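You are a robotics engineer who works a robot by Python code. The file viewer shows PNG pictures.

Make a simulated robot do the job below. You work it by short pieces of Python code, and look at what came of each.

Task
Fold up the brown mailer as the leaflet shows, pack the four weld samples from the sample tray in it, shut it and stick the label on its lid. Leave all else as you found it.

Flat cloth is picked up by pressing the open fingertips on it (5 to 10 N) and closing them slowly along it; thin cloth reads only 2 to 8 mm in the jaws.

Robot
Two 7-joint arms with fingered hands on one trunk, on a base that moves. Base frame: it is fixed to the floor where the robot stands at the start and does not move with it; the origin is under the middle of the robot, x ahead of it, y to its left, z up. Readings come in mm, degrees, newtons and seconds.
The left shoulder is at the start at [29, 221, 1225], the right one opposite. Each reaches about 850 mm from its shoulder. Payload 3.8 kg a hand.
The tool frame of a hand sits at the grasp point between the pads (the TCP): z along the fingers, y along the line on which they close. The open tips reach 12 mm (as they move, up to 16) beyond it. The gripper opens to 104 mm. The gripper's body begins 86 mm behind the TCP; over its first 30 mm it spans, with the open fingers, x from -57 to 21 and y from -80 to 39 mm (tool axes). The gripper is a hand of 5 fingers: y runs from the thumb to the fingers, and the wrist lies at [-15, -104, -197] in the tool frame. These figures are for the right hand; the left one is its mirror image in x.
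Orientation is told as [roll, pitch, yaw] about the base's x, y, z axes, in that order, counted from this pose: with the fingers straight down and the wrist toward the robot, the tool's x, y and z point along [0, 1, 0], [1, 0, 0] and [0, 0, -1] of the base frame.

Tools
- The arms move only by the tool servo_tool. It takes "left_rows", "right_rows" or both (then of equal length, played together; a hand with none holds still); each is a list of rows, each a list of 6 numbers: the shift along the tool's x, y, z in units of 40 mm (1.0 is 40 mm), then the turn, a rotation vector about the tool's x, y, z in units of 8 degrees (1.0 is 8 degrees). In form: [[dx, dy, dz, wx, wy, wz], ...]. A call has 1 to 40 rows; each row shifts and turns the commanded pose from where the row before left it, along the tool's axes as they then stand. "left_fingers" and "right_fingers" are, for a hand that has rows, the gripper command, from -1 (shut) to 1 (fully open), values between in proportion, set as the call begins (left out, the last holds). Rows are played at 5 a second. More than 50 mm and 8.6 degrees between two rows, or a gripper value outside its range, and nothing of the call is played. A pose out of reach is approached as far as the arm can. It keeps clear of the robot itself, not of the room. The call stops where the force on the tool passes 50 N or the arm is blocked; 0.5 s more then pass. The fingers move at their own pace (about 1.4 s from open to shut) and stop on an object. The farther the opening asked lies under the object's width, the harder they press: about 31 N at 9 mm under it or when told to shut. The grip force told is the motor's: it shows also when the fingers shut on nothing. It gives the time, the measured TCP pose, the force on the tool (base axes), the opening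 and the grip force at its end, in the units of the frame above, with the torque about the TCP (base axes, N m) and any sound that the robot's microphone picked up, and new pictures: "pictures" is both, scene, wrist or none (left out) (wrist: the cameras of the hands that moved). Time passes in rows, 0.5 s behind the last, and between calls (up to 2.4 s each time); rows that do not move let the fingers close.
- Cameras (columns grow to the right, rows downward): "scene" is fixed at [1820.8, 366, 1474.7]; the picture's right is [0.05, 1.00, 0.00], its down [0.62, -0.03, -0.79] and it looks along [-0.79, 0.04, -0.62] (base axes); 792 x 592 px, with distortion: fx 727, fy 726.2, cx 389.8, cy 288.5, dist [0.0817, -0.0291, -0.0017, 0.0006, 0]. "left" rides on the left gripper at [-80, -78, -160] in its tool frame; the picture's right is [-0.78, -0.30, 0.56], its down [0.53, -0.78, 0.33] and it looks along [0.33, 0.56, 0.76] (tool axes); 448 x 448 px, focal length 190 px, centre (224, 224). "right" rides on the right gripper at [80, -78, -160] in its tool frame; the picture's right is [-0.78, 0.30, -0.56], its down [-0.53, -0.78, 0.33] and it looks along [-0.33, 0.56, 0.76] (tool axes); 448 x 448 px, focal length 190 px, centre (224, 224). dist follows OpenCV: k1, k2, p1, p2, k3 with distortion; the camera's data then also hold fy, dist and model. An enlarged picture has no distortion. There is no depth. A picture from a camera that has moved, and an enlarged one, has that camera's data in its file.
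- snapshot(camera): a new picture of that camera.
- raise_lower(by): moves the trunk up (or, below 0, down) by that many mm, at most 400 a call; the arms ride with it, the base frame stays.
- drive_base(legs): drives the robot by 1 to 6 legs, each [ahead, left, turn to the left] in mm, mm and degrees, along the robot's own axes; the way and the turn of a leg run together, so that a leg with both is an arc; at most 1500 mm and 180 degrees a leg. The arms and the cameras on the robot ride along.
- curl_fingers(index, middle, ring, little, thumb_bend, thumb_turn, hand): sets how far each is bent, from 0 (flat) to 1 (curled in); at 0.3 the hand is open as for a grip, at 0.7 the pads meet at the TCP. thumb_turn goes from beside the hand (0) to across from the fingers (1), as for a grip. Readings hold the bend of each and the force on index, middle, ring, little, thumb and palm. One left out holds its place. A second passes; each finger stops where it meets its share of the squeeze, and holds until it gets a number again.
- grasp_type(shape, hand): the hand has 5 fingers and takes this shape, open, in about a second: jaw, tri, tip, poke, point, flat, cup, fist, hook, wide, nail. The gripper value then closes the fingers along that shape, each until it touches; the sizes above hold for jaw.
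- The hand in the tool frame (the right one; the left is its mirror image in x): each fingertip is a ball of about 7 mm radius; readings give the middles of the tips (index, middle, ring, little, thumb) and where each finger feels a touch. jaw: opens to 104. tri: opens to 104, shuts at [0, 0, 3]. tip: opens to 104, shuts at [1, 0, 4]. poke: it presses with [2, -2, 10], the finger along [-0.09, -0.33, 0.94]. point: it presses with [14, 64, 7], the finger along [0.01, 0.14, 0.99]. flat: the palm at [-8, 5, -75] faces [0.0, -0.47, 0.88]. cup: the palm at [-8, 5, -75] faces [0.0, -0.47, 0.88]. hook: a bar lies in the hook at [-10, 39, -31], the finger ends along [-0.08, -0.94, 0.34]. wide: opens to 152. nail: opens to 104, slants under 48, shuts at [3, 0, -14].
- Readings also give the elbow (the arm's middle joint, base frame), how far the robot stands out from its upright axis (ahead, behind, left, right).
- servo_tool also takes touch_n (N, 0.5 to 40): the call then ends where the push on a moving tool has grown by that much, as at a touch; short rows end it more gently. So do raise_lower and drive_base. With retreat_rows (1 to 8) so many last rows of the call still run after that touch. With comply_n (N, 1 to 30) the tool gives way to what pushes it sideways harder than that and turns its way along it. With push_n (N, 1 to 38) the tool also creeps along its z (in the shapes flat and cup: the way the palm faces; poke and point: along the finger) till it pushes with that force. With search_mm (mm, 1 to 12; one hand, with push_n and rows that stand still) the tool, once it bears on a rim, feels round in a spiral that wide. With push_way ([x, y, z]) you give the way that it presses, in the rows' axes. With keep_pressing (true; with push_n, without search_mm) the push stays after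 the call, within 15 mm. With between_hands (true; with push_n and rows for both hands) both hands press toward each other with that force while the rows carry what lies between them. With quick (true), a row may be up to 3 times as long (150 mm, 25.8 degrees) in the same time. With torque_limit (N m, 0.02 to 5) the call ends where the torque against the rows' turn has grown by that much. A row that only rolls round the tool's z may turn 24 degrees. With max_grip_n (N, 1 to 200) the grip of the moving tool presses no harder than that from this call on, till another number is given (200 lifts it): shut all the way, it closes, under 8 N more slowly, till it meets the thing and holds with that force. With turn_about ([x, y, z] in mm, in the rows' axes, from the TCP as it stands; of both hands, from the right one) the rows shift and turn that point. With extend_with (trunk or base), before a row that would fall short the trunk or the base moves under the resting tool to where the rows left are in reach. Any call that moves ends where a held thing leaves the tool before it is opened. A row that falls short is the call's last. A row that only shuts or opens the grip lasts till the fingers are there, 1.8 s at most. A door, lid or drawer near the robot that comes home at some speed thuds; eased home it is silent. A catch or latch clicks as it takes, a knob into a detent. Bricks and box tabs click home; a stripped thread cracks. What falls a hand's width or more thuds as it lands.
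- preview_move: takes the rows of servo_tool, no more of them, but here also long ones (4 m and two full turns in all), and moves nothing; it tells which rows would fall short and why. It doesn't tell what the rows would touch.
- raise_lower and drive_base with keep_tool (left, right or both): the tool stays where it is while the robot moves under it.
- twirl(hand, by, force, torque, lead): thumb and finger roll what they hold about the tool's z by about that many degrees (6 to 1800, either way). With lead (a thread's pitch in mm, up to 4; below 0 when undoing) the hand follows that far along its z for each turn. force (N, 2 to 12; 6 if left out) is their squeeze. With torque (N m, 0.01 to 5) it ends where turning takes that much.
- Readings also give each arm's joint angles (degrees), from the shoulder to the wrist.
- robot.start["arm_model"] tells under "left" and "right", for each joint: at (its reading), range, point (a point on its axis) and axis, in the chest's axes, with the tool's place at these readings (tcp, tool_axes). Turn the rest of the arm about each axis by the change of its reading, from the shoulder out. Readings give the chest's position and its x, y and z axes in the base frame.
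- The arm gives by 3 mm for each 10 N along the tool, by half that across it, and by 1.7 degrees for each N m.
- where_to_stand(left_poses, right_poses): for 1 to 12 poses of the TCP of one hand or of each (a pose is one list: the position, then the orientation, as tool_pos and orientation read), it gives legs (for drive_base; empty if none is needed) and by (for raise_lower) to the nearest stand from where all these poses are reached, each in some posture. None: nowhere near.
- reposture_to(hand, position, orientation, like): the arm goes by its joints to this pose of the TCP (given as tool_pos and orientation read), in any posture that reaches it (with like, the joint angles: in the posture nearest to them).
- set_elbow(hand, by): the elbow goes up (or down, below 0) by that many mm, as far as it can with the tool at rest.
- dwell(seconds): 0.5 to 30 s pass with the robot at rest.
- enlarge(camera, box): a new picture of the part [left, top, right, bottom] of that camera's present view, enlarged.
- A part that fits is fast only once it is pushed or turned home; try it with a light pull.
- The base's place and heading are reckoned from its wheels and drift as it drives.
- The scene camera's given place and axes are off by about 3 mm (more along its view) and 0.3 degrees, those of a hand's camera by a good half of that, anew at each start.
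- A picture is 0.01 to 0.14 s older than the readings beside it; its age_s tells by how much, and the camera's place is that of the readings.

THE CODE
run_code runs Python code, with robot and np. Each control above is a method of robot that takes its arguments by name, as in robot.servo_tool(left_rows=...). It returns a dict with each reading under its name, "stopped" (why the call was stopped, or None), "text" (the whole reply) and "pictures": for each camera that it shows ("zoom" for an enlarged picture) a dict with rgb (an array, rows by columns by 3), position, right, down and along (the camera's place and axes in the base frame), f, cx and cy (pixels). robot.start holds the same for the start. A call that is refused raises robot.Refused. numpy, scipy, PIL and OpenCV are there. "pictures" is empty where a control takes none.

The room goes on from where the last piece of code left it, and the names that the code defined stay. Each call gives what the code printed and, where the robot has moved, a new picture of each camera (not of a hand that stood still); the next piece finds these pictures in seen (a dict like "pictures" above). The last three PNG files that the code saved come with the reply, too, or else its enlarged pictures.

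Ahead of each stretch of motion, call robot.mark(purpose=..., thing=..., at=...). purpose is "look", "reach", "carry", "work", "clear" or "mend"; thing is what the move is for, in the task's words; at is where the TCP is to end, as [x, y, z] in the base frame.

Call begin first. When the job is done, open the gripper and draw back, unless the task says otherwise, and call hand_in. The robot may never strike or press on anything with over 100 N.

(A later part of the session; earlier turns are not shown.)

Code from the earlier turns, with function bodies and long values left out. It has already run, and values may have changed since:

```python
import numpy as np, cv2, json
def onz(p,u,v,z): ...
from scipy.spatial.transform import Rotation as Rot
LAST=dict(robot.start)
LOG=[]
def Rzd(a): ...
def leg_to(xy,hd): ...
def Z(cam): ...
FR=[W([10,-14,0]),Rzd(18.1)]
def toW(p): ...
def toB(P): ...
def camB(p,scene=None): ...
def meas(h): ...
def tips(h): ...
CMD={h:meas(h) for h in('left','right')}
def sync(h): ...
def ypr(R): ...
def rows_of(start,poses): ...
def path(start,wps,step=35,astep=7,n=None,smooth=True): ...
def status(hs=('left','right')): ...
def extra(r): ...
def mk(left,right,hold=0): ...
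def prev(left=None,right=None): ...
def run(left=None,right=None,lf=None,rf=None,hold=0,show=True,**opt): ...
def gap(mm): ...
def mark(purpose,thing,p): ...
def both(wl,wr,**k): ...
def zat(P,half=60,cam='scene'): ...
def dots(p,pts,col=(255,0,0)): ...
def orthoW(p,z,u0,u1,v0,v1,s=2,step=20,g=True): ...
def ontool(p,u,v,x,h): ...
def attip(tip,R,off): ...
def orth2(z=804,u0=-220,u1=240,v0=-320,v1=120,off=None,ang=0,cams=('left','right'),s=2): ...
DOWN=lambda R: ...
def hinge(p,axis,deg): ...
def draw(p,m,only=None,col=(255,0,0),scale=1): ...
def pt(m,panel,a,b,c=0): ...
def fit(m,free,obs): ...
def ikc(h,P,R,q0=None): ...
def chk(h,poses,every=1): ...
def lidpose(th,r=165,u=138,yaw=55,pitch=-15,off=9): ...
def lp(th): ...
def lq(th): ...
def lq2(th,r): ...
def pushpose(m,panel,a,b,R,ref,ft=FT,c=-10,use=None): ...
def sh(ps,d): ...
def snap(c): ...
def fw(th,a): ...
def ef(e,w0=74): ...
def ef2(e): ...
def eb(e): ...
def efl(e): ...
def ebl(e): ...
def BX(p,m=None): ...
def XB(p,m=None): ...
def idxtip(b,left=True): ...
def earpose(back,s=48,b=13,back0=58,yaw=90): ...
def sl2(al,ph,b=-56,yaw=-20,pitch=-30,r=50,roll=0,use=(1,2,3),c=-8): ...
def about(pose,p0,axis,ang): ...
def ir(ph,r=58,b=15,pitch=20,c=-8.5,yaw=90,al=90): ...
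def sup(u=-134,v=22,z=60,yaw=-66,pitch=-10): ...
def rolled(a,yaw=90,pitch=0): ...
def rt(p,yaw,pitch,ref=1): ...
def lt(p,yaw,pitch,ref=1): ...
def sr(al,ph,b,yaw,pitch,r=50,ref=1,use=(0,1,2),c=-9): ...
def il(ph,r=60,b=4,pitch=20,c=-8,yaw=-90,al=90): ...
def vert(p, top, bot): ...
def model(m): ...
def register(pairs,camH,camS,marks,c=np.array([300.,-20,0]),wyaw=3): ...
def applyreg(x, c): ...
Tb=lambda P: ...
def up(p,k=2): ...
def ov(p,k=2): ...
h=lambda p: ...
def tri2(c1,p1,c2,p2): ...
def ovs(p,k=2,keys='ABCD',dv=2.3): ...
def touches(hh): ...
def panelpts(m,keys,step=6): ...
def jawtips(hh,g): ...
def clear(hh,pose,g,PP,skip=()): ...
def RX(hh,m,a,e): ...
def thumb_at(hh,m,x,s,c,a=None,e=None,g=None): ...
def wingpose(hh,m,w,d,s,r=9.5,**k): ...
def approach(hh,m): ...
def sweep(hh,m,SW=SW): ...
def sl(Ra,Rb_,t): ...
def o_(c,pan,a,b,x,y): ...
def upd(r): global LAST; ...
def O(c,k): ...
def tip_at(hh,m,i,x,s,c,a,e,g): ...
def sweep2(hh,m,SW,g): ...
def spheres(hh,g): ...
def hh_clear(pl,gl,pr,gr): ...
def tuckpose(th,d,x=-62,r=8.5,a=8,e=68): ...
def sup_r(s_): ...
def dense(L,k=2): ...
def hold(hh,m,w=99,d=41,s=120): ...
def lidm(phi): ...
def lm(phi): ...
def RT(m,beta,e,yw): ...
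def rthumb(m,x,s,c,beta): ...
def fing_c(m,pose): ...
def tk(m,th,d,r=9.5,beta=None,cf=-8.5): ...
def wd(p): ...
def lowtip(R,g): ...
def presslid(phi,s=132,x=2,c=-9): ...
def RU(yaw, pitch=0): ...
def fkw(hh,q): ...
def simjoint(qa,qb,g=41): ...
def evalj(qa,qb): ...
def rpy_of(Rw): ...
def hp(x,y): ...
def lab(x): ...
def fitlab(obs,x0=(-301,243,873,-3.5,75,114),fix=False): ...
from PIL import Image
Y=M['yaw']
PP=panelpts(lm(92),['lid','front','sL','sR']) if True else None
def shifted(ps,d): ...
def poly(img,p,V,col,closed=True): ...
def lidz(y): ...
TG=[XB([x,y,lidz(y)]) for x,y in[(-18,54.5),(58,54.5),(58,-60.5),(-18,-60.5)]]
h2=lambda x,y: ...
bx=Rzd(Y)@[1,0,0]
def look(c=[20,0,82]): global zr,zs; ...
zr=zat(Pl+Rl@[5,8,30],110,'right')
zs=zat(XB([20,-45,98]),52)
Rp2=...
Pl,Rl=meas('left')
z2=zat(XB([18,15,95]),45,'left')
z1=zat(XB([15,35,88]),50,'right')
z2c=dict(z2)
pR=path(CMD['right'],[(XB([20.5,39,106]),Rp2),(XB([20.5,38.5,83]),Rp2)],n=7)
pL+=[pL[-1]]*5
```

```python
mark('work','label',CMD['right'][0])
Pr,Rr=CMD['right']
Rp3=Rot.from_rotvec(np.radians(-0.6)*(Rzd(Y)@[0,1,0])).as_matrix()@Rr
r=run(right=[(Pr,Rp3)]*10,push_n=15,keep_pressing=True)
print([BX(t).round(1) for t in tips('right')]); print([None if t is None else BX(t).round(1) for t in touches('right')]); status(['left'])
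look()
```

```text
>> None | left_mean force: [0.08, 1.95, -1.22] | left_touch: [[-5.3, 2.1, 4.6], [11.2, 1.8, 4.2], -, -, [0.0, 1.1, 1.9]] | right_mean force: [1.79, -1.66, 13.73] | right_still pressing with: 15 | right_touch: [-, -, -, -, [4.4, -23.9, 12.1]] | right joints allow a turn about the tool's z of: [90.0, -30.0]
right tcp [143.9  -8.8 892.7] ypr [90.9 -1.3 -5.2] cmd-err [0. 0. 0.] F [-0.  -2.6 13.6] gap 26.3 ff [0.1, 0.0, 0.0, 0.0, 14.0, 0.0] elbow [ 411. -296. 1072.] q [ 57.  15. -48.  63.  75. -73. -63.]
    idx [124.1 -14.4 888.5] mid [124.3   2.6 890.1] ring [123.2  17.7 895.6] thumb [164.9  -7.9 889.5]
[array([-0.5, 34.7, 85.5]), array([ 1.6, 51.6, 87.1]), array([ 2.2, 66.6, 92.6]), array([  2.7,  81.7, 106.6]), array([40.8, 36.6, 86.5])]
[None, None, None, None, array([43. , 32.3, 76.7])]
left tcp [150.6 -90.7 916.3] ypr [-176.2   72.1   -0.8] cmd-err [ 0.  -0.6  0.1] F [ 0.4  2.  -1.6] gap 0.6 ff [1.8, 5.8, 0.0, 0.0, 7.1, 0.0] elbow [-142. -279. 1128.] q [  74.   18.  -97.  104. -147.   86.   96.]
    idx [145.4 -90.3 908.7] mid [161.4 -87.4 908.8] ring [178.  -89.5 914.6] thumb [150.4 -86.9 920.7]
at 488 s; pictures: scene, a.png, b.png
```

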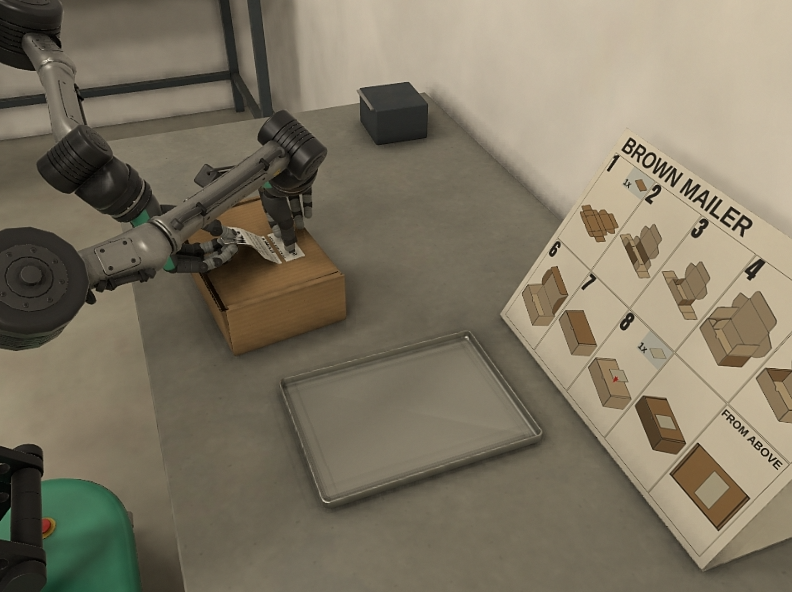

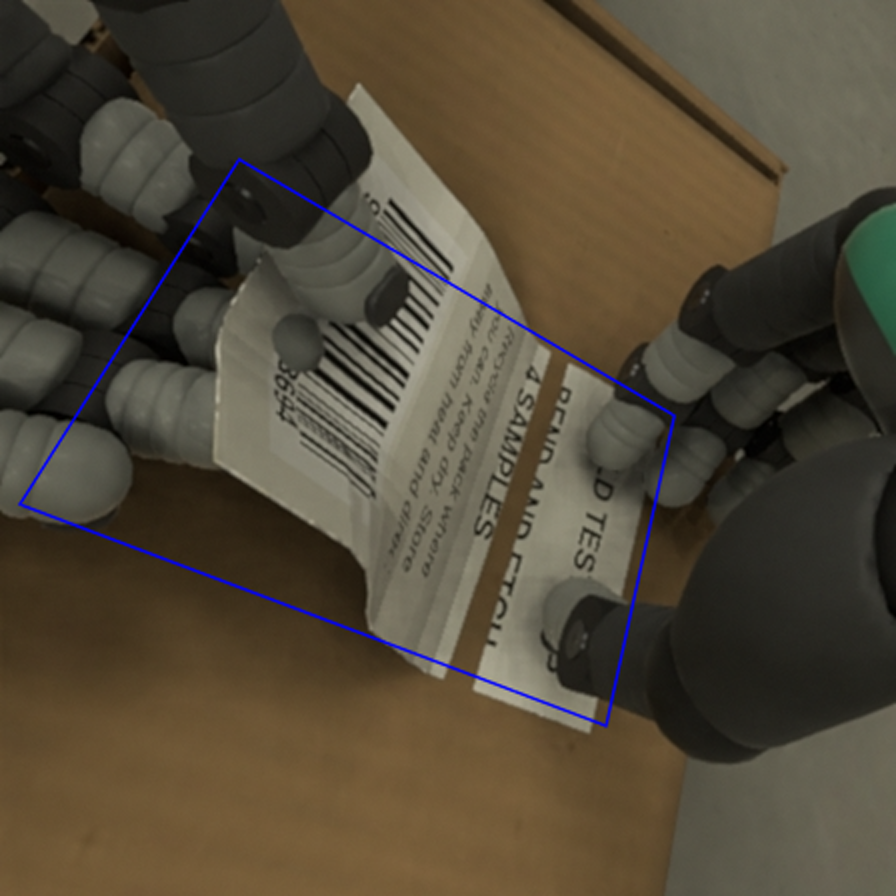

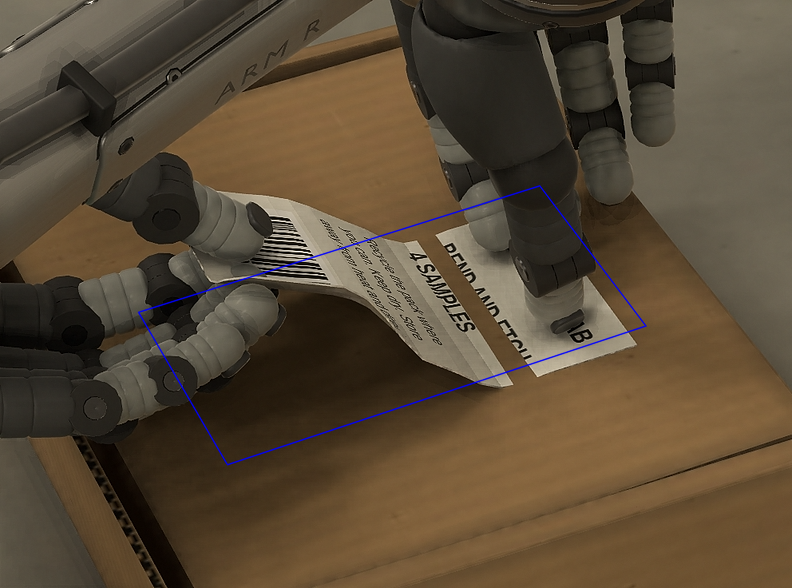

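```python
Pr,Rr=CMD['right']; by=Rzd(Y)@[0,1,0]
th=tips('right')[4]
ps=[about((Pr,Rr),th,by,-a) for a in (1.2,2.4,3.0)]
mark('work','label',ps[-1][0])
r=run(right=ps+[ps[-1]]*4,push_n=18,keep_pressing=True)
print([BX(t).round(1) for t in tips('right')]); print([None if t is None else BX(t).round(1) for t in touches('right')]); status(['left'])
look()
```

```text
>> None | left_mean force: [0.05, 2.33, -1.77] | left_touch: [[-5.5, 1.9, 4.0], [9.7, 1.3, 4.0], -, -, [0.0, 1.1, 2.8]] | right_mean force: [0.61, -3.88, 17.63] | right_still pressing with: 18 | right_touch: [[10.2, 18.6, 11.9], -, -, -, [1.0, -24.1, 11.6]] | right joints allow a turn about the tool's z of: [90.0, -30.0]
right tcp [142.5  -9.6 893.2] ypr [91.   0.6 -5.4] cmd-err [0. 0. 0.] F [-0.2 -2.8 17.4] gap 24.5 ff [14.9, 0.0, 0.0, 0.0, 2.3, 0.0] elbow [ 407. -296. 1075.] q [ 58.  14. -48.  62.  74. -73. -62.]
    idx [124.9 -15.5 888.4] mid [122.9   1.8 890. ] ring [121.6  16.8 895.5] thumb [163.1  -6.8 890.1]
[array([ 0.2, 33.5, 85.4]), array([ 0.2, 50.9, 87. ]), array([ 0.6, 66. , 92.5]), array([  0.6,  81. , 106.6]), array([39.1, 37.9, 87.1])]
[array([-0.9, 30.1, 77.2]), None, None, None, array([42.4, 35.1, 78.8])]
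left tcp [149.2 -90.7 915.6] ypr [-176.    72.3   -0.6] cmd-err [-1.4 -0.6 -0.6] F [-0.1  2.  -1.8] gap 0.2 ff [1.7, 5.8, 0.0, 0.1, 6.8, 0.0] elbow [-143. -284. 1125.] q [  74.   18.  -97.  104. -147.   86.   96.]
    idx [142.8 -89.4 907.7] mid [158.6 -88.1 908.5] ring [176.6 -89.4 913.9] thumb [147.8 -87.  919.2]
at 490 s; pictures: scene, a.png, b.png
```

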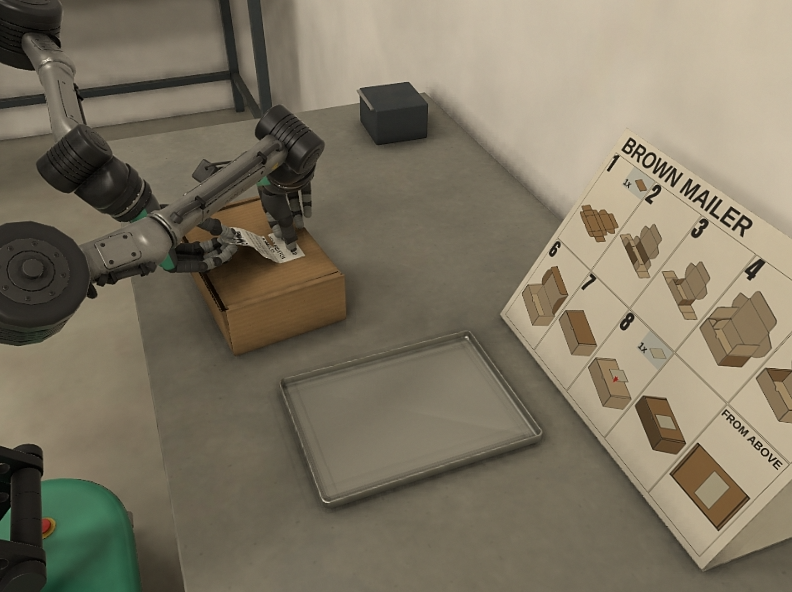

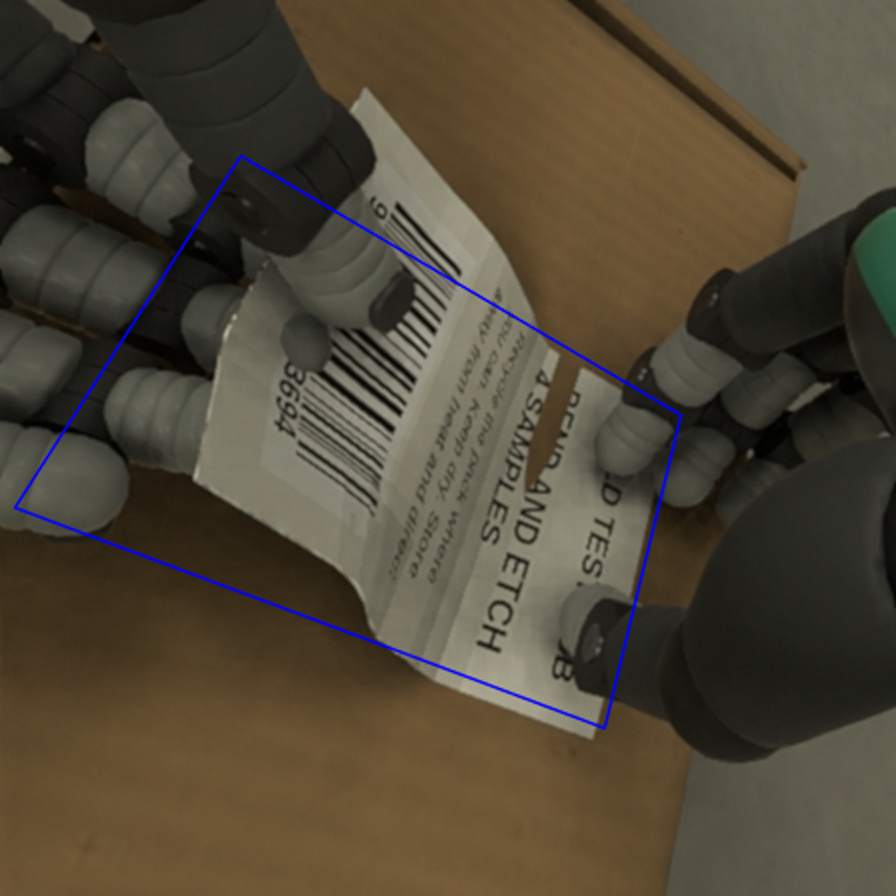

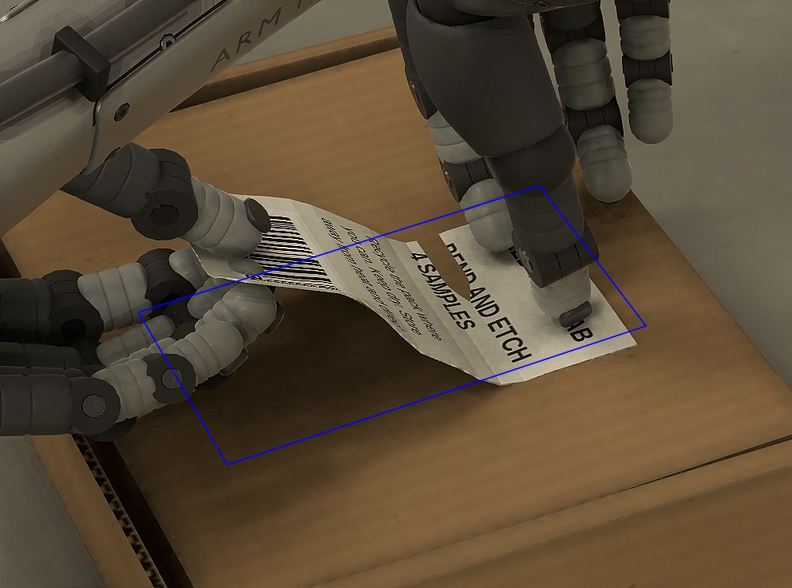

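```python
P0,R0l=CMD['left']; b0=BX(P0)
pL=[(XB(b0+[0,0.5,0.7]),R0l),(XB(b0+[0,0.5,1.5]),R0l),(XB(b0+[0,0,1.5]),R0l)]
pL+=path(pL[-1],[(XB(b0+[0,-20,1.5]),R0l)],n=6)
mark('clear','label',pL[-1][0])
r=run(left=pL,lf=gap(11),touch_n=6)
status(['right']); print(r.get('sound'))
look()
```

```text
>> stopped in row 8 (left hand): the force on the tool changed by as much as was asked; the commanded pose now lies on the row's line, as far along as the tool got | left_touch: [[-5.2, 2.5, 3.6], -, -, -, -] | right_still pressing with: 18 | right_touch: [[9.9, 19.9, 12.0], -, -, -, -] | left joints allow a turn about the tool's z of: [110.0, -40.0] | stopped in row 8 (left hand): the force on the tool changed by as much as was asked; the commanded pose now lies on the row's line, as far along as the tool got
left tcp [149.4 -99.1 917. ] ypr [-175.9   72.2   -0.3] cmd-err [0. 0. 0.] F [ 0.9 -0.6  0.1] gap 7.7 ff [0.6, 0.0, 0.1, 0.1, 0.0, 0.0] elbow [-142. -283. 1124.] q [  74.   18.  -97.  106. -147.   87.   97.]
    idx [144.4 -99.2 907.1] mid [159.5 -97.3 905.9] ring [176.4 -99.7 909.4] thumb [147.7 -93.9 925.1]
right tcp [141.8  -9.  893.3] ypr [91.   0.5 -5.4] cmd-err [-0.7  0.7  0.1] F [ 0.3 -2.9 17.4] gap 25.8 ff [17.2, 0.1, 0.1, 0.1, 0.2, 0.0] elbow [ 407. -296. 1075.] q [ 58.  14. -48.  62.  74. -73. -62.]
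    idx [122.5 -15.3 888.7] mid [122.2   2.4 890.1] ring [120.9  17.5 895.7] thumb [161.4  -8.5 890.5]
None
at 493 s; pictures: scene, left, a.png, b.png
```

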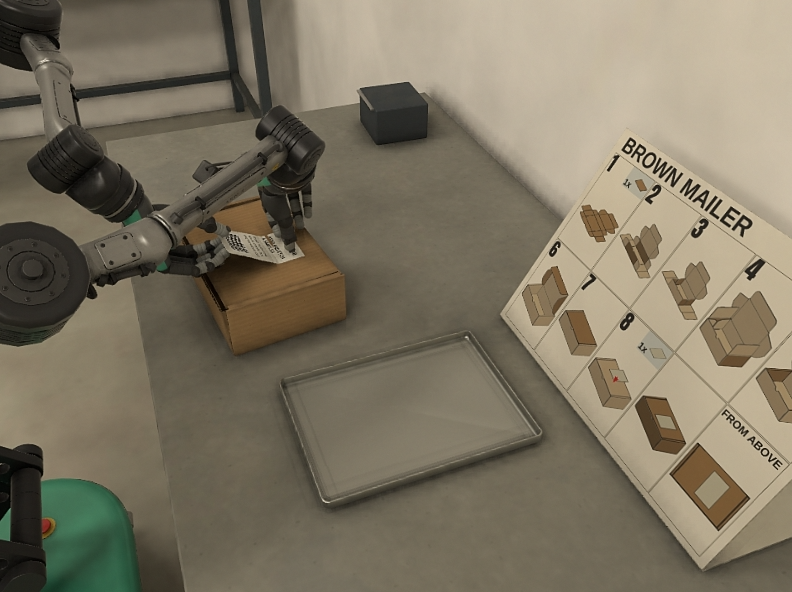

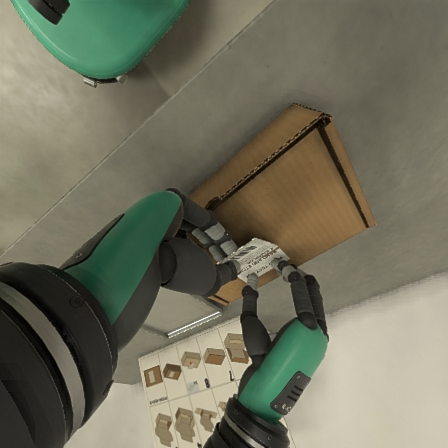

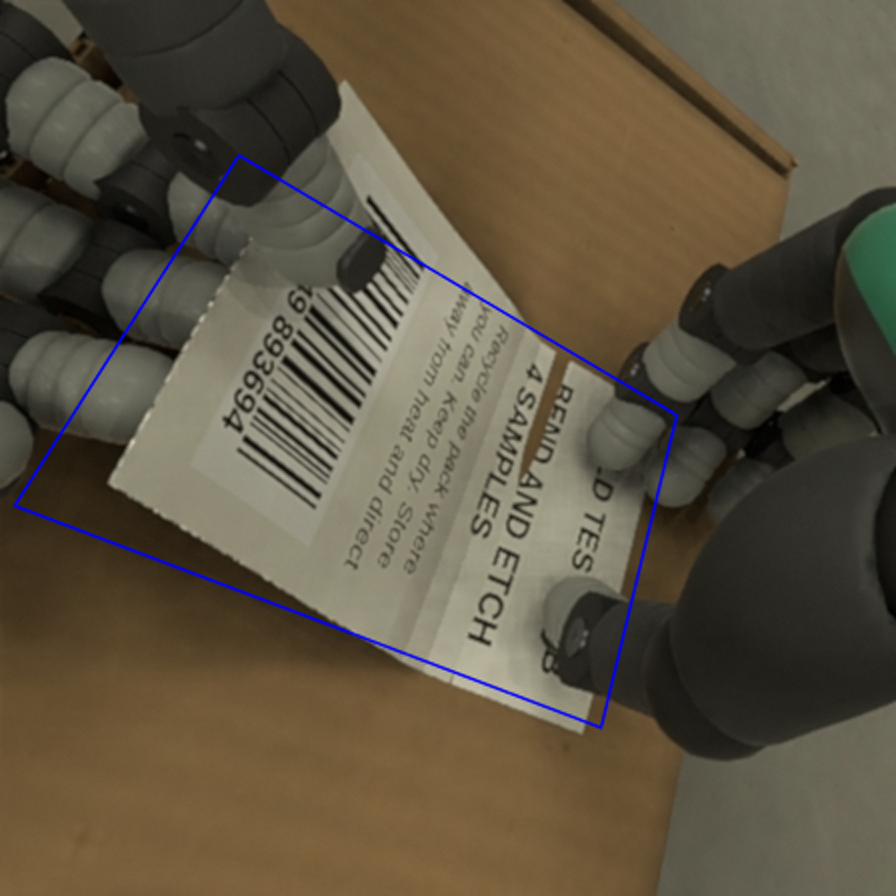

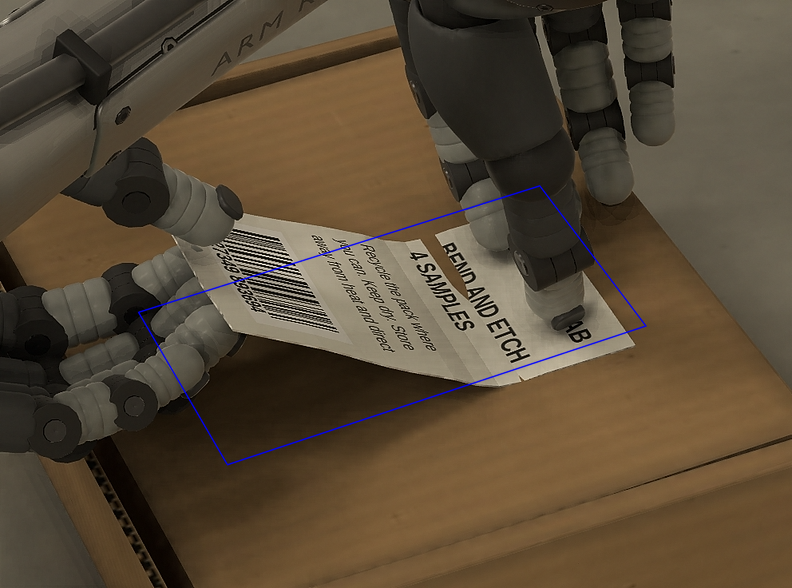

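```python
for l in LOG[-22:]:
    if 'left_ft_force' in l: print(l['t'],toB(l['left_tool_pos']).round(),(np.array(l['left_ft_force'])@FR[1]).round(1),l['left_finger_gap'],l['left_finger forces'],l['left_bend'],str(l['stopped'])[:40])
Pl,Rl=meas('left'); print(LAST['left_fingertips'])
zl=zat(Pl+Rl@[0,5,10],30,'left'); Image.fromarray(up(zl,2)).save('a.png')
zs=zat(Pl+Rl@[0,10,10],28); Image.fromarray(zs['rgb']).save('b.png')
c=touches('left')[0]; print(BX(c).round(1))
ps=[about(CMD['left'],c,bx,-a) for a in np.arange(4,41,4)]
q=None
for P,R in ps:
    q,ep,er,el=ikc('left',P,R,q); print(BX(P).round(),np.round(q),round(ep,1),clear('left',(P,R),11,PP),hh_clear((P,R),11,CMD['right'],25))
r=prev(left=ps)
```

```text
440.6 [ 27. -86. 947.] [-2.2  0.6  0.2] 40.8 [1.3, 0.0, 0.0, 0.0, 1.6, 0.0] [0.55, 0.54, 0.54, 0.54, 0.55, 1.0] None
442.5 [ -58.  -72. 1002.] [ 1.2  0.1 -0.8] 41.1 [0.1, 0.1, 0.0, 0.0, 0.1, 0.1] [0.55, 0.54, 0.54, 0.54, 0.54, 1.0] None
444.8 [ -58.  -71. 1002.] [ 1.   0.9 -0.7] 41.1 [0.1, 0.1, 0.0, 0.0, 0.0, 0.0] [0.55, 0.54, 0.54, 0.54, 0.54, 1.0] None
447.1 [ -57.  -72. 1001.] [-1.2 -0.1 -0.2] 41.1 [0.0, 0.0, 0.1, 0.1, 0.1, 0.0] [0.55, 0.54, 0.54, 0.54, 0.54, 1.0] None
449.2 [ -57.  -72. 1001.] [-1.1  0.2  0.2] 41.1 [0.1, 0.1, 0.0, 0.0, 0.0, 0.0] [0.55, 0.54, 0.54, 0.54, 0.54, 1.0] stopped in row 8 (right hand): the force
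451.4 [ -57.  -71. 1001.] [ 0.7 -0.   0.1] 41.1 [0.0, 0.0, 0.0, 0.0, 0.1, 0.0] [0.55, 0.54, 0.54, 0.54, 0.54, 1.0] None
454.7 [-202.  154.  922.] [-0.5  0.7 -0.3] 41.2 [0.2, 0.0, 0.1, 0.1, 0.0, 0.1] [0.55, 0.54, 0.54, 0.54, 0.54, 1.0] None
458.6 [-309.  200.  875.] [-0.  -0.1 -0.5] 30.4 [0.0, 0.0, 0.0, 0.0, 0.1, 0.0] [0.58, 0.58, 0.58, 0.57, 0.58, 1.0] None
459.9 [-312.  255.  872.] [-0.4 -0.3 -0.8] 30.4 [0.0, 0.1, 0.0, 0.0, 0.0, 0.1] [0.58, 0.58, 0.58, 0.57, 0.58, 1.0] None
462.0 [-312.  255.  872.] [-0.1  0.1  1.6] 0.1 [3.9, 3.3, 0.1, 0.0, 8.4, 0.0] [0.71, 0.71, 0.72, 0.72, 0.69, 1.0] None
464.7 [-314.  259.  918.] [ 0.5 -0.3  0.3] 0.1 [5.1, 3.2, 0.1, 0.1, 8.2, 0.0] [0.71, 0.71, 0.72, 0.72, 0.69, 1.0] None
467.6 [-312.  149.  917.] [ 0.  -0.3  0.1] 0.1 [5.0, 3.3, 0.1, 0.0, 8.4, 0.0] [0.71, 0.71, 0.72, 0.72, 0.7, 1.0] None
472.5 [145. -84. 960.] [ 0.2  0.  -0.3] 0.1 [4.5, 3.2, 0.0, 0.1, 8.1, 0.0] [0.71, 0.71, 0.72, 0.72, 0.7, 1.0] None
475.0 [150. -91. 916.] [ 0.6 -0.1  0.4] 0.1 [4.6, 2.9, 0.0, 0.0, 8.3, 0.1] [0.71, 0.71, 0.72, 0.72, 0.7, 1.0] None
477.1 [150. -89. 915.] [-0.3  0.9  0.1] 0.1 [5.3, 3.1, 0.0, 0.1, 8.0, 0.1] [0.71, 0.71, 0.72, 0.72, 0.7, 1.0] stopped in row 7 (right hand): the force
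479.3 [ 154. -141.  920.] [-0.1  0.3 -0.3] 11.0 [0.4, 0.1, 0.0, 0.0, 0.0, 0.1] [0.66, 0.66, 0.66, 0.66, 0.65, 1.0] None
481.3 [ 153. -123.  938.] [-0.   0.3  0.1] 1.8 [1.0, 1.0, 0.0, 0.0, 2.1, 0.1] [0.69, 0.71, 0.71, 0.71, 0.71, 1.0] None
483.7 [148. -85. 916.] [-0.2  1.  -0.1] 1.3 [3.5, 2.8, 0.0, 0.0, 6.7, 0.0] [0.7, 0.71, 0.71, 0.71, 0.72, 1.0] None
485.8 [151. -90. 916.] [ 0.4  0.2 -0.6] 0.0 [2.4, 5.0, 0.0, 0.0, 6.9, 0.0] [0.7, 0.7, 0.71, 0.71, 0.7, 1.0] stopped in row 7 (right hand): the force
488.3 [151. -91. 916.] [ 0.4  2.  -1.6] 0.6 [1.8, 5.8, 0.0, 0.0, 7.1, 0.0] [0.7, 0.7, 0.71, 0.71, 0.7, 1.0] None
490.2 [149. -91. 916.] [-0.1  2.  -1.8] 0.2 [1.7, 5.8, 0.0, 0.1, 6.8, 0.0] [0.7, 0.7, 0.71, 0.71, 0.71, 1.0] None
493.2 [149. -99. 917.] [ 0.9 -0.6  0.1] 7.7 [0.6, 0.0, 0.1, 0.1, 0.0, 0.0] [0.7, 0.68, 0.7, 0.7, 0.68, 1.0] stopped in row 8 (left hand): the force 
[[-5.0, 9.3, 3.3], [10.2, 10.2, 4.4], [26.9, 8.0, -0.2], [41.7, 9.8, -11.6], [-1.3, -9.3, 2.6]]
[ 10.  -49.5 110.5]
[ 15. -52. 114.] [  71.   19.  -92.  105. -145.   88.   92.] 0.0 (np.float64(5.0), 13) 51
[ 15. -52. 114.] [  68.   18.  -87.  104. -142.   89.   87.] 0.0 (np.float64(8.0), 13) 45
[ 15. -52. 115.] [  65.   18.  -82.  102. -140.   91.   83.] 0.0 (np.float64(10.0), 9) 40
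[ 15. -51. 115.] [  63.   17.  -78.  100. -137.   93.   80.] 0.0 (np.float64(11.0), 9) 35
[ 15. -51. 115.] [  62.   16.  -74.   98. -134.   95.   77.] 0.0 (np.float64(12.0), 9) 31
[ 15. -51. 115.] [  61.   15.  -71.   95. -132.   97.   74.] 0.0 (np.float64(14.0), 1) 24
[ 15. -50. 115.] [  61.   13.  -69.   92. -129.   99.   71.] 0.0 (np.float64(15.0), 5) 18
[ 15. -50. 115.] [  61.   12.  -67.   89. -126.  100.   69.] 0.0 (np.float64(17.0), 5) 12
[ 15. -50. 115.] [  61.   11.  -65.   85. -123.  102.   67.] 0.0 (np.float64(19.0), 5) 7
[ 15. -49. 115.] [  62.   10.  -64.   82. -120.  103.   65.] 0.0 (np.float64(20.0), 5) 4
every row is in reach
left fingertips at the last pose, as now bent (base frame): [[993.0, 158.0, 911.0], [1008.0, 164.0, 910.0], [1024.0, 170.0, 915.0], [1040.0, 168.0, 924.0], [991.0, 174.0, 921.0]]
at 493 s; pictures: scene, a.png, b.png
```

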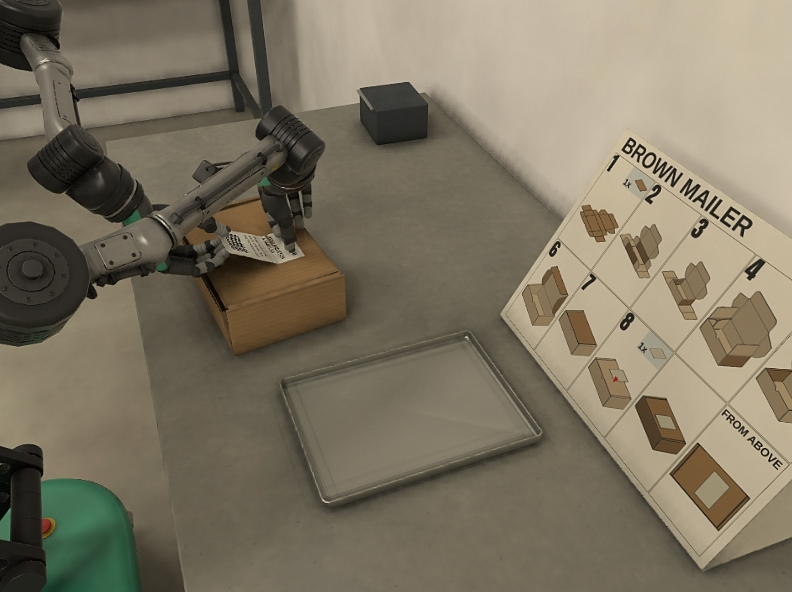

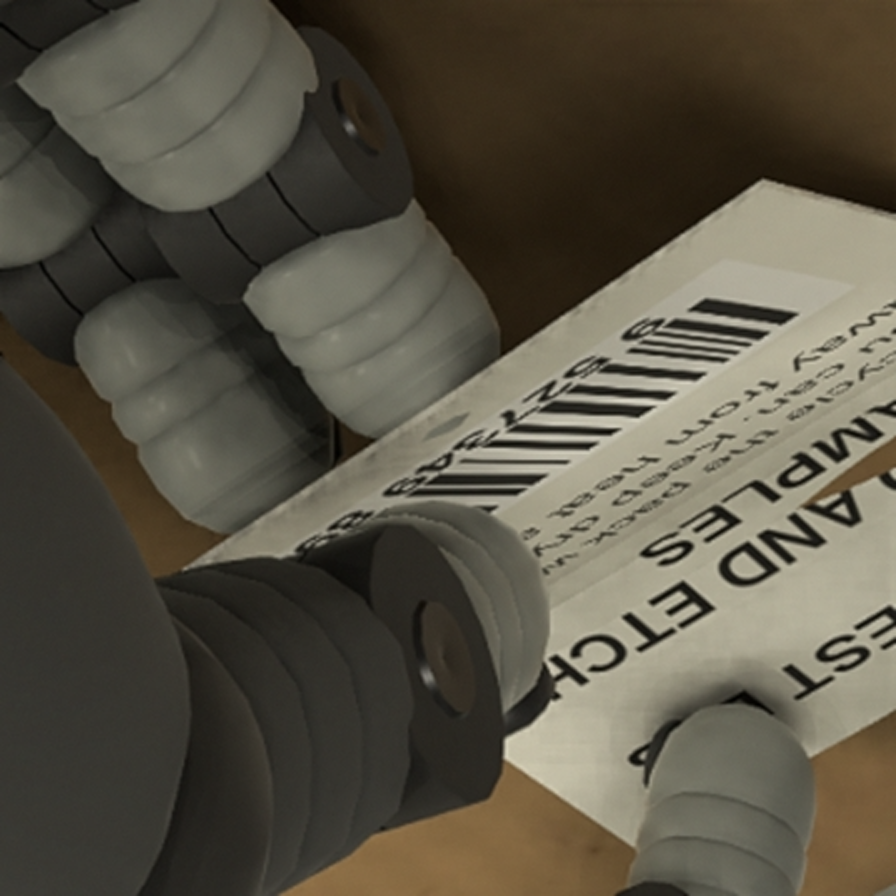

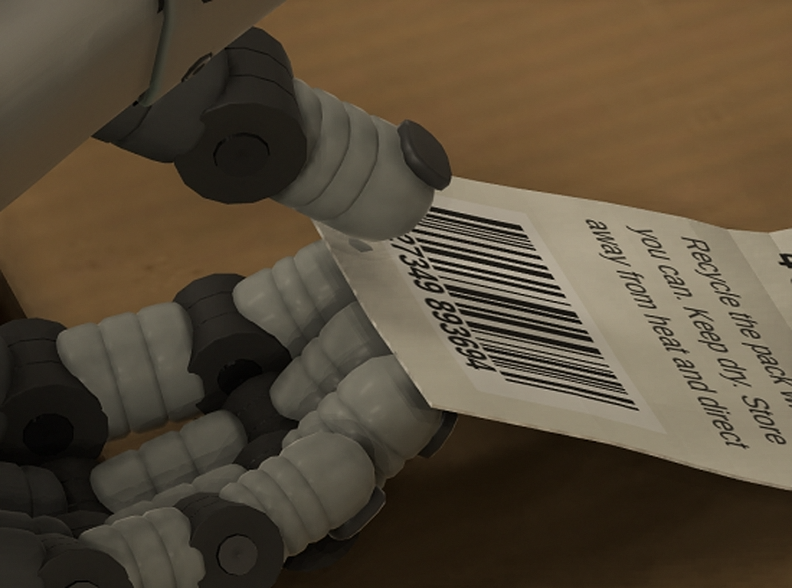

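```python
c=touches('left')[0]
ps=[]
for a,dy,dz in [(4,-1,-0.7),(8,-3,-1.5),(12,-6,-2.5),(15,-10,-3.5),(17,-15,-4.5),(18,-21,-4.5),(18,-28,-4.5)]:
    P,R=about(CMD['left'],c,bx,-a); ps.append((P+Rzd(Y)@[0,dy,dz],R))
print([clear('left',p,10,PP)[0] for p in ps])
mark('clear','label',ps[-1][0])
r=run(left=ps,touch_n=11)
status(['right']); print(r.get('sound'))
look()
```

```text
[np.float64(5.0), np.float64(6.0), np.float64(5.0), np.float64(4.0), np.float64(4.0), np.float64(6.0), np.float64(10.0)]
  >> None | right_still pressing with: 18 | right_touch: [[10.1, 19.6, 12.0], -, -, -, -] | left joints allow a turn about the tool's z of: [180.0, -70.0]
left tcp [ 154.9 -123.1  913.7] ypr [-174.7   54.1    1. ] cmd-err [2.5 2.7 0.5] F [ 0.7 -0.   0.2] gap 12.0 ff [0.0, 0.0, 0.0, 0.0, 0.0, 0.0] elbow [-149. -282. 1126.] q [  73.   18.  -89.  103. -127.   88.   89.]
    idx [ 149.6 -127.3  901.8] mid [ 165.8 -126.   901.2] ring [ 182.1 -128.2  903.4] thumb [ 154.  -112.2  922.1]
right tcp [142.7  -7.  892.6] ypr [91.   0.5 -5.5] cmd-err [ 0.2  2.7 -0.6] F [ 2.1 -2.4 18. ] gap 25.7 ff [17.2, 0.0, 0.0, 0.0, 0.0, 0.0] elbow [ 407. -295. 1074.] q [ 58.  14. -48.  62.  74. -73. -62.]
    idx [122.5 -13.1 888.1] mid [123.2   4.4 889.4] ring [121.9  19.5 895. ] thumb [162.3  -6.5 889.8]
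None
at 496 s; pictures: scene, left, a.png, b.png
```

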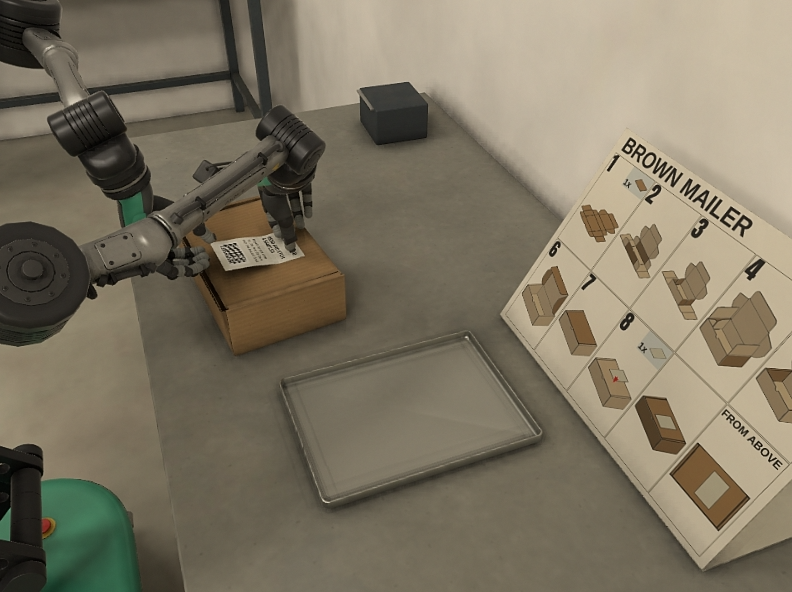

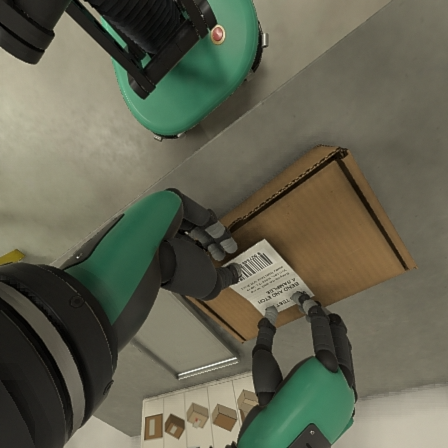

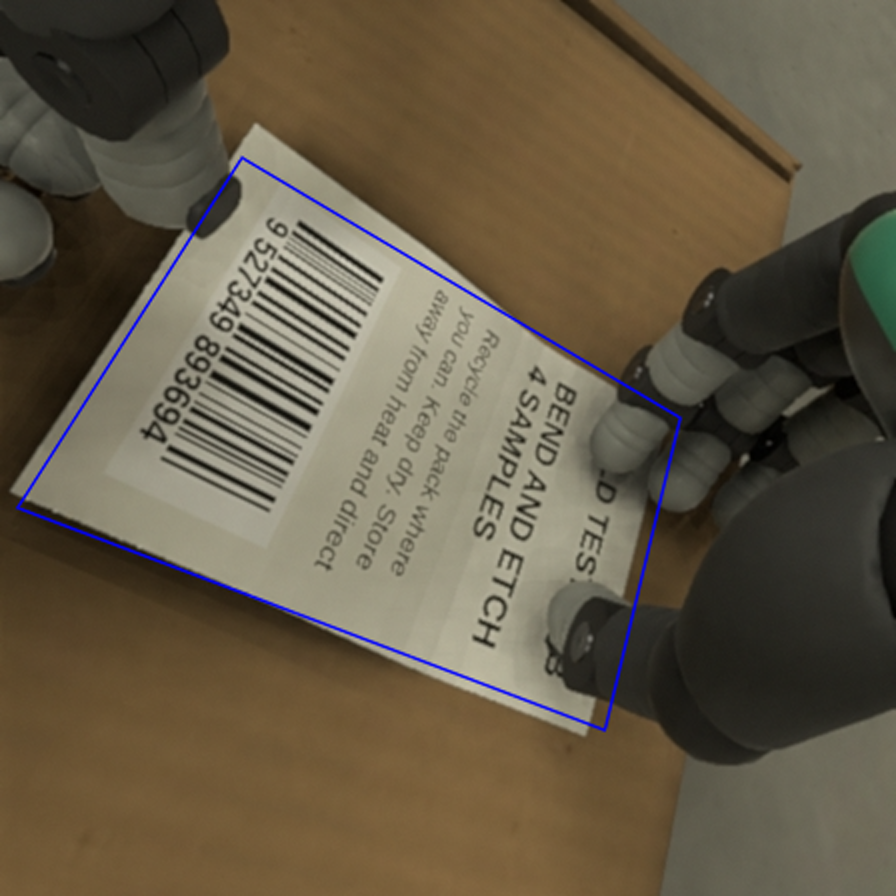

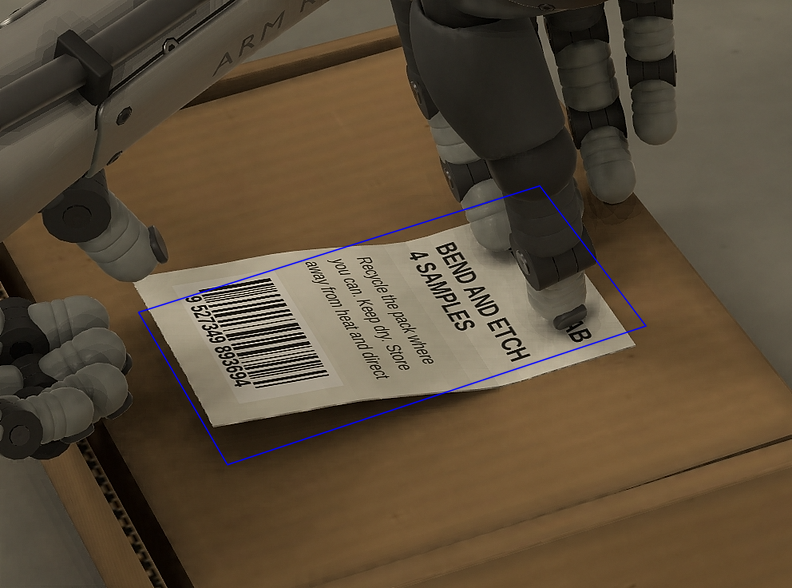

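```python
wl=[(XB([5,-92,140]),RU(Y-3,38)),(XB([-90,-90,185]),RU(Y-15,42)),(XB([-200,-60,195]),RU(Y-28,45))]
pL=path(CMD['left'],wl,step=28)
chk('left',pL,3)
print([(clear('left',p,12 if i<2 else 45,PP)[0],hh_clear(p,45,CMD['right'],25)) for i,p in enumerate(pL)])
r=prev(left=pL)
if 'every row is in reach' in r['text']:
    mark('clear','label',pL[-1][0])
    r=run(left=pL,lf=gap(14))
    status(['right'])
```

```text
0 [ 147. -137.  937.] [  74.   20.  -86.  107. -124.   92.   88.] 0.0 0.0 [-157. -285. 1136.]
3 [  88. -147.  978.] [  76.   34.  -80.  118. -115.   94.   76.] 0.0 0.0 [-221. -306. 1154.]
6 [  13. -146.  993.] [  74.   50.  -74.  124. -109.   93.   57.] 0.0 0.0 [-287. -355. 1165.]
9 [ -63. -131.  998.] [  71.   62.  -68.  122. -103.   90.   34.] 0.0 0.0 [-327. -405. 1177.]
[(np.float64(35.0), 52), (np.float64(52.0), 58), (np.float64(56.0), 76), (np.float64(67.0), 86), (np.float64(74.0), 98), (np.float64(78.0), 110), (np.float64(81.0), 124), (np.float64(86.0), 140), (np.float64(94.0), 157), (np.float64(105.0), 175)]
every row is in reach
left fingertips at the last pose, as now bent (base frame): [[799.0, 61.0, 987.0], [816.0, 60.0, 987.0], [831.0, 56.0, 989.0], [846.0, 45.0, 996.0], [806.0, 78.0, 1005.0]]
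  >> None | right_still pressing with: 18 | right_touch: [[9.8, 20.2, 11.8], -, -, -, -] | left joints allow a turn about the tool's z of: [90.0, -130.0]
left tcp [ -62.  -131.4  999.5] ypr [ 1.586e+02  4.510e+01 -1.000e-01] cmd-err [ 1.5 -0.4  1.5] F [ 0.1 -0.  -0.3] gap 15.7 ff [0.0, 0.1, 0.0, 0.1, 0.0, 0.0] elbow [-331. -402. 1191.] q [  77.   63.  -74.  122. -101.   88.   35.]
    idx [ -70.8 -135.8  986.7] mid [ -55.  -141.8  986.5] ring [ -39.2 -150.4  989.2] thumb [ -56.8 -119.7 1008.4]
right tcp [143.7  -7.8 892.6] ypr [91.   0.5 -5.5] cmd-err [ 1.2  1.8 -0.6] F [ 1.6 -2.2 17.6] gap 24.8 ff [17.8, 0.0, 0.0, 0.0, 0.0, 0.0] elbow [ 407. -295. 1074.] q [ 58.  14. -48.  62.  74. -73. -62.]
    idx [125.  -14.5 887.9] mid [124.1   3.6 889.4] ring [122.8  18.6 895. ] thumb [163.3  -7.3 889.8]
at 498 s; pictures: scene, left
```

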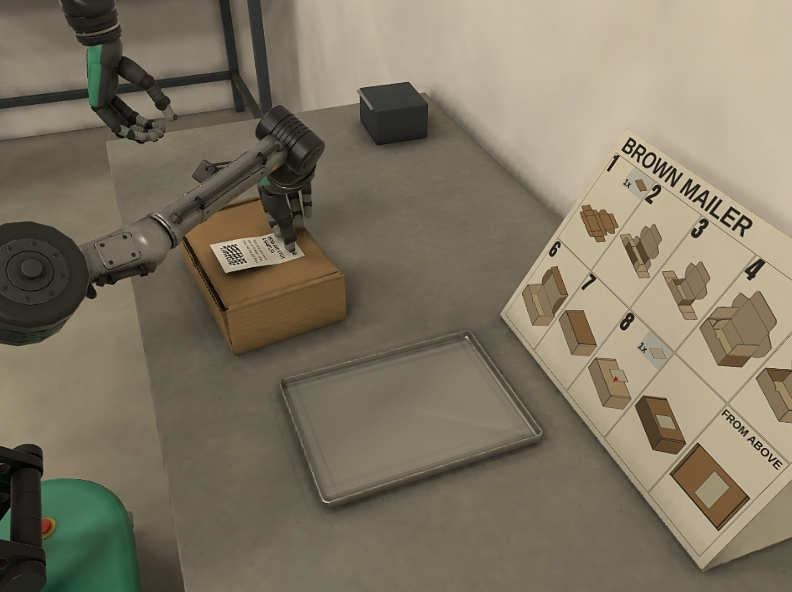

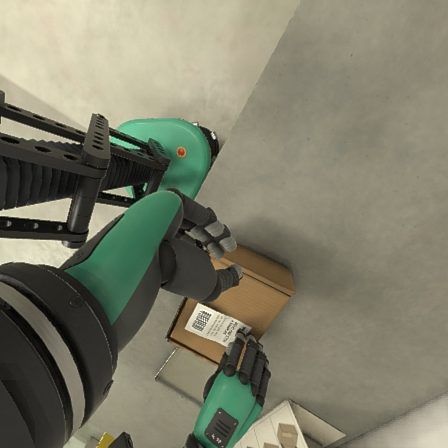

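```python
sync('right'); Pr,Rr=CMD['right']
Rb=Rot.from_rotvec(np.radians(0.85)*by).as_matrix()@Rr
Rb=Rzd(3)@Rb
print(ypr(Rb).round(1), BX(Pr).round(1))
pR=path(CMD['right'],[(XB([20.5,34,101]),Rb),(XB([22.5,12,106]),Rb),(XB([22.5,-1,101]),Rb)],n=6)
mark('work','label',pR[-1][0])
r=run(right=pR)
print([BX(t).round(1) for t in tips('right')])
look()
zl=zat(XB([20,0,80]),50,'left'); Image.fromarray(up(zl,2)).save('c.png')
```

```text
[94.  -0.3 -5.4] [19.7 39.  89.6]
  >> None | right joints allow a turn about the tool's z of: [170.0, -60.0]
right tcp [152.1 -46.7 894.1] ypr [93.6  0.4 -5.4] cmd-err [ 1.1  0.6 -9.9] F [0.3 0.2 0.4] gap 25.0 ff [0.0, 0.0, 0.0, 0.1, 0.1, 0.0] elbow [ 441. -318. 1057.] q [ 52.  20. -48.  76.  74. -75. -59.]
    idx [132.7 -53.7 889.2] mid [132.  -36.1 891. ] ring [130.1 -21.2 896.5] thumb [171.7 -45.3 891.2]
[array([ 3.7, -5.4, 86.2]), array([ 4.9, 12.2, 88. ]), array([ 4.7, 27.3, 93.5]), array([  4.1,  42.2, 107.5]), array([43.3, -1.4, 88.2])]
at 500 s; pictures: scene, right, a.png, b.png, c.png
```

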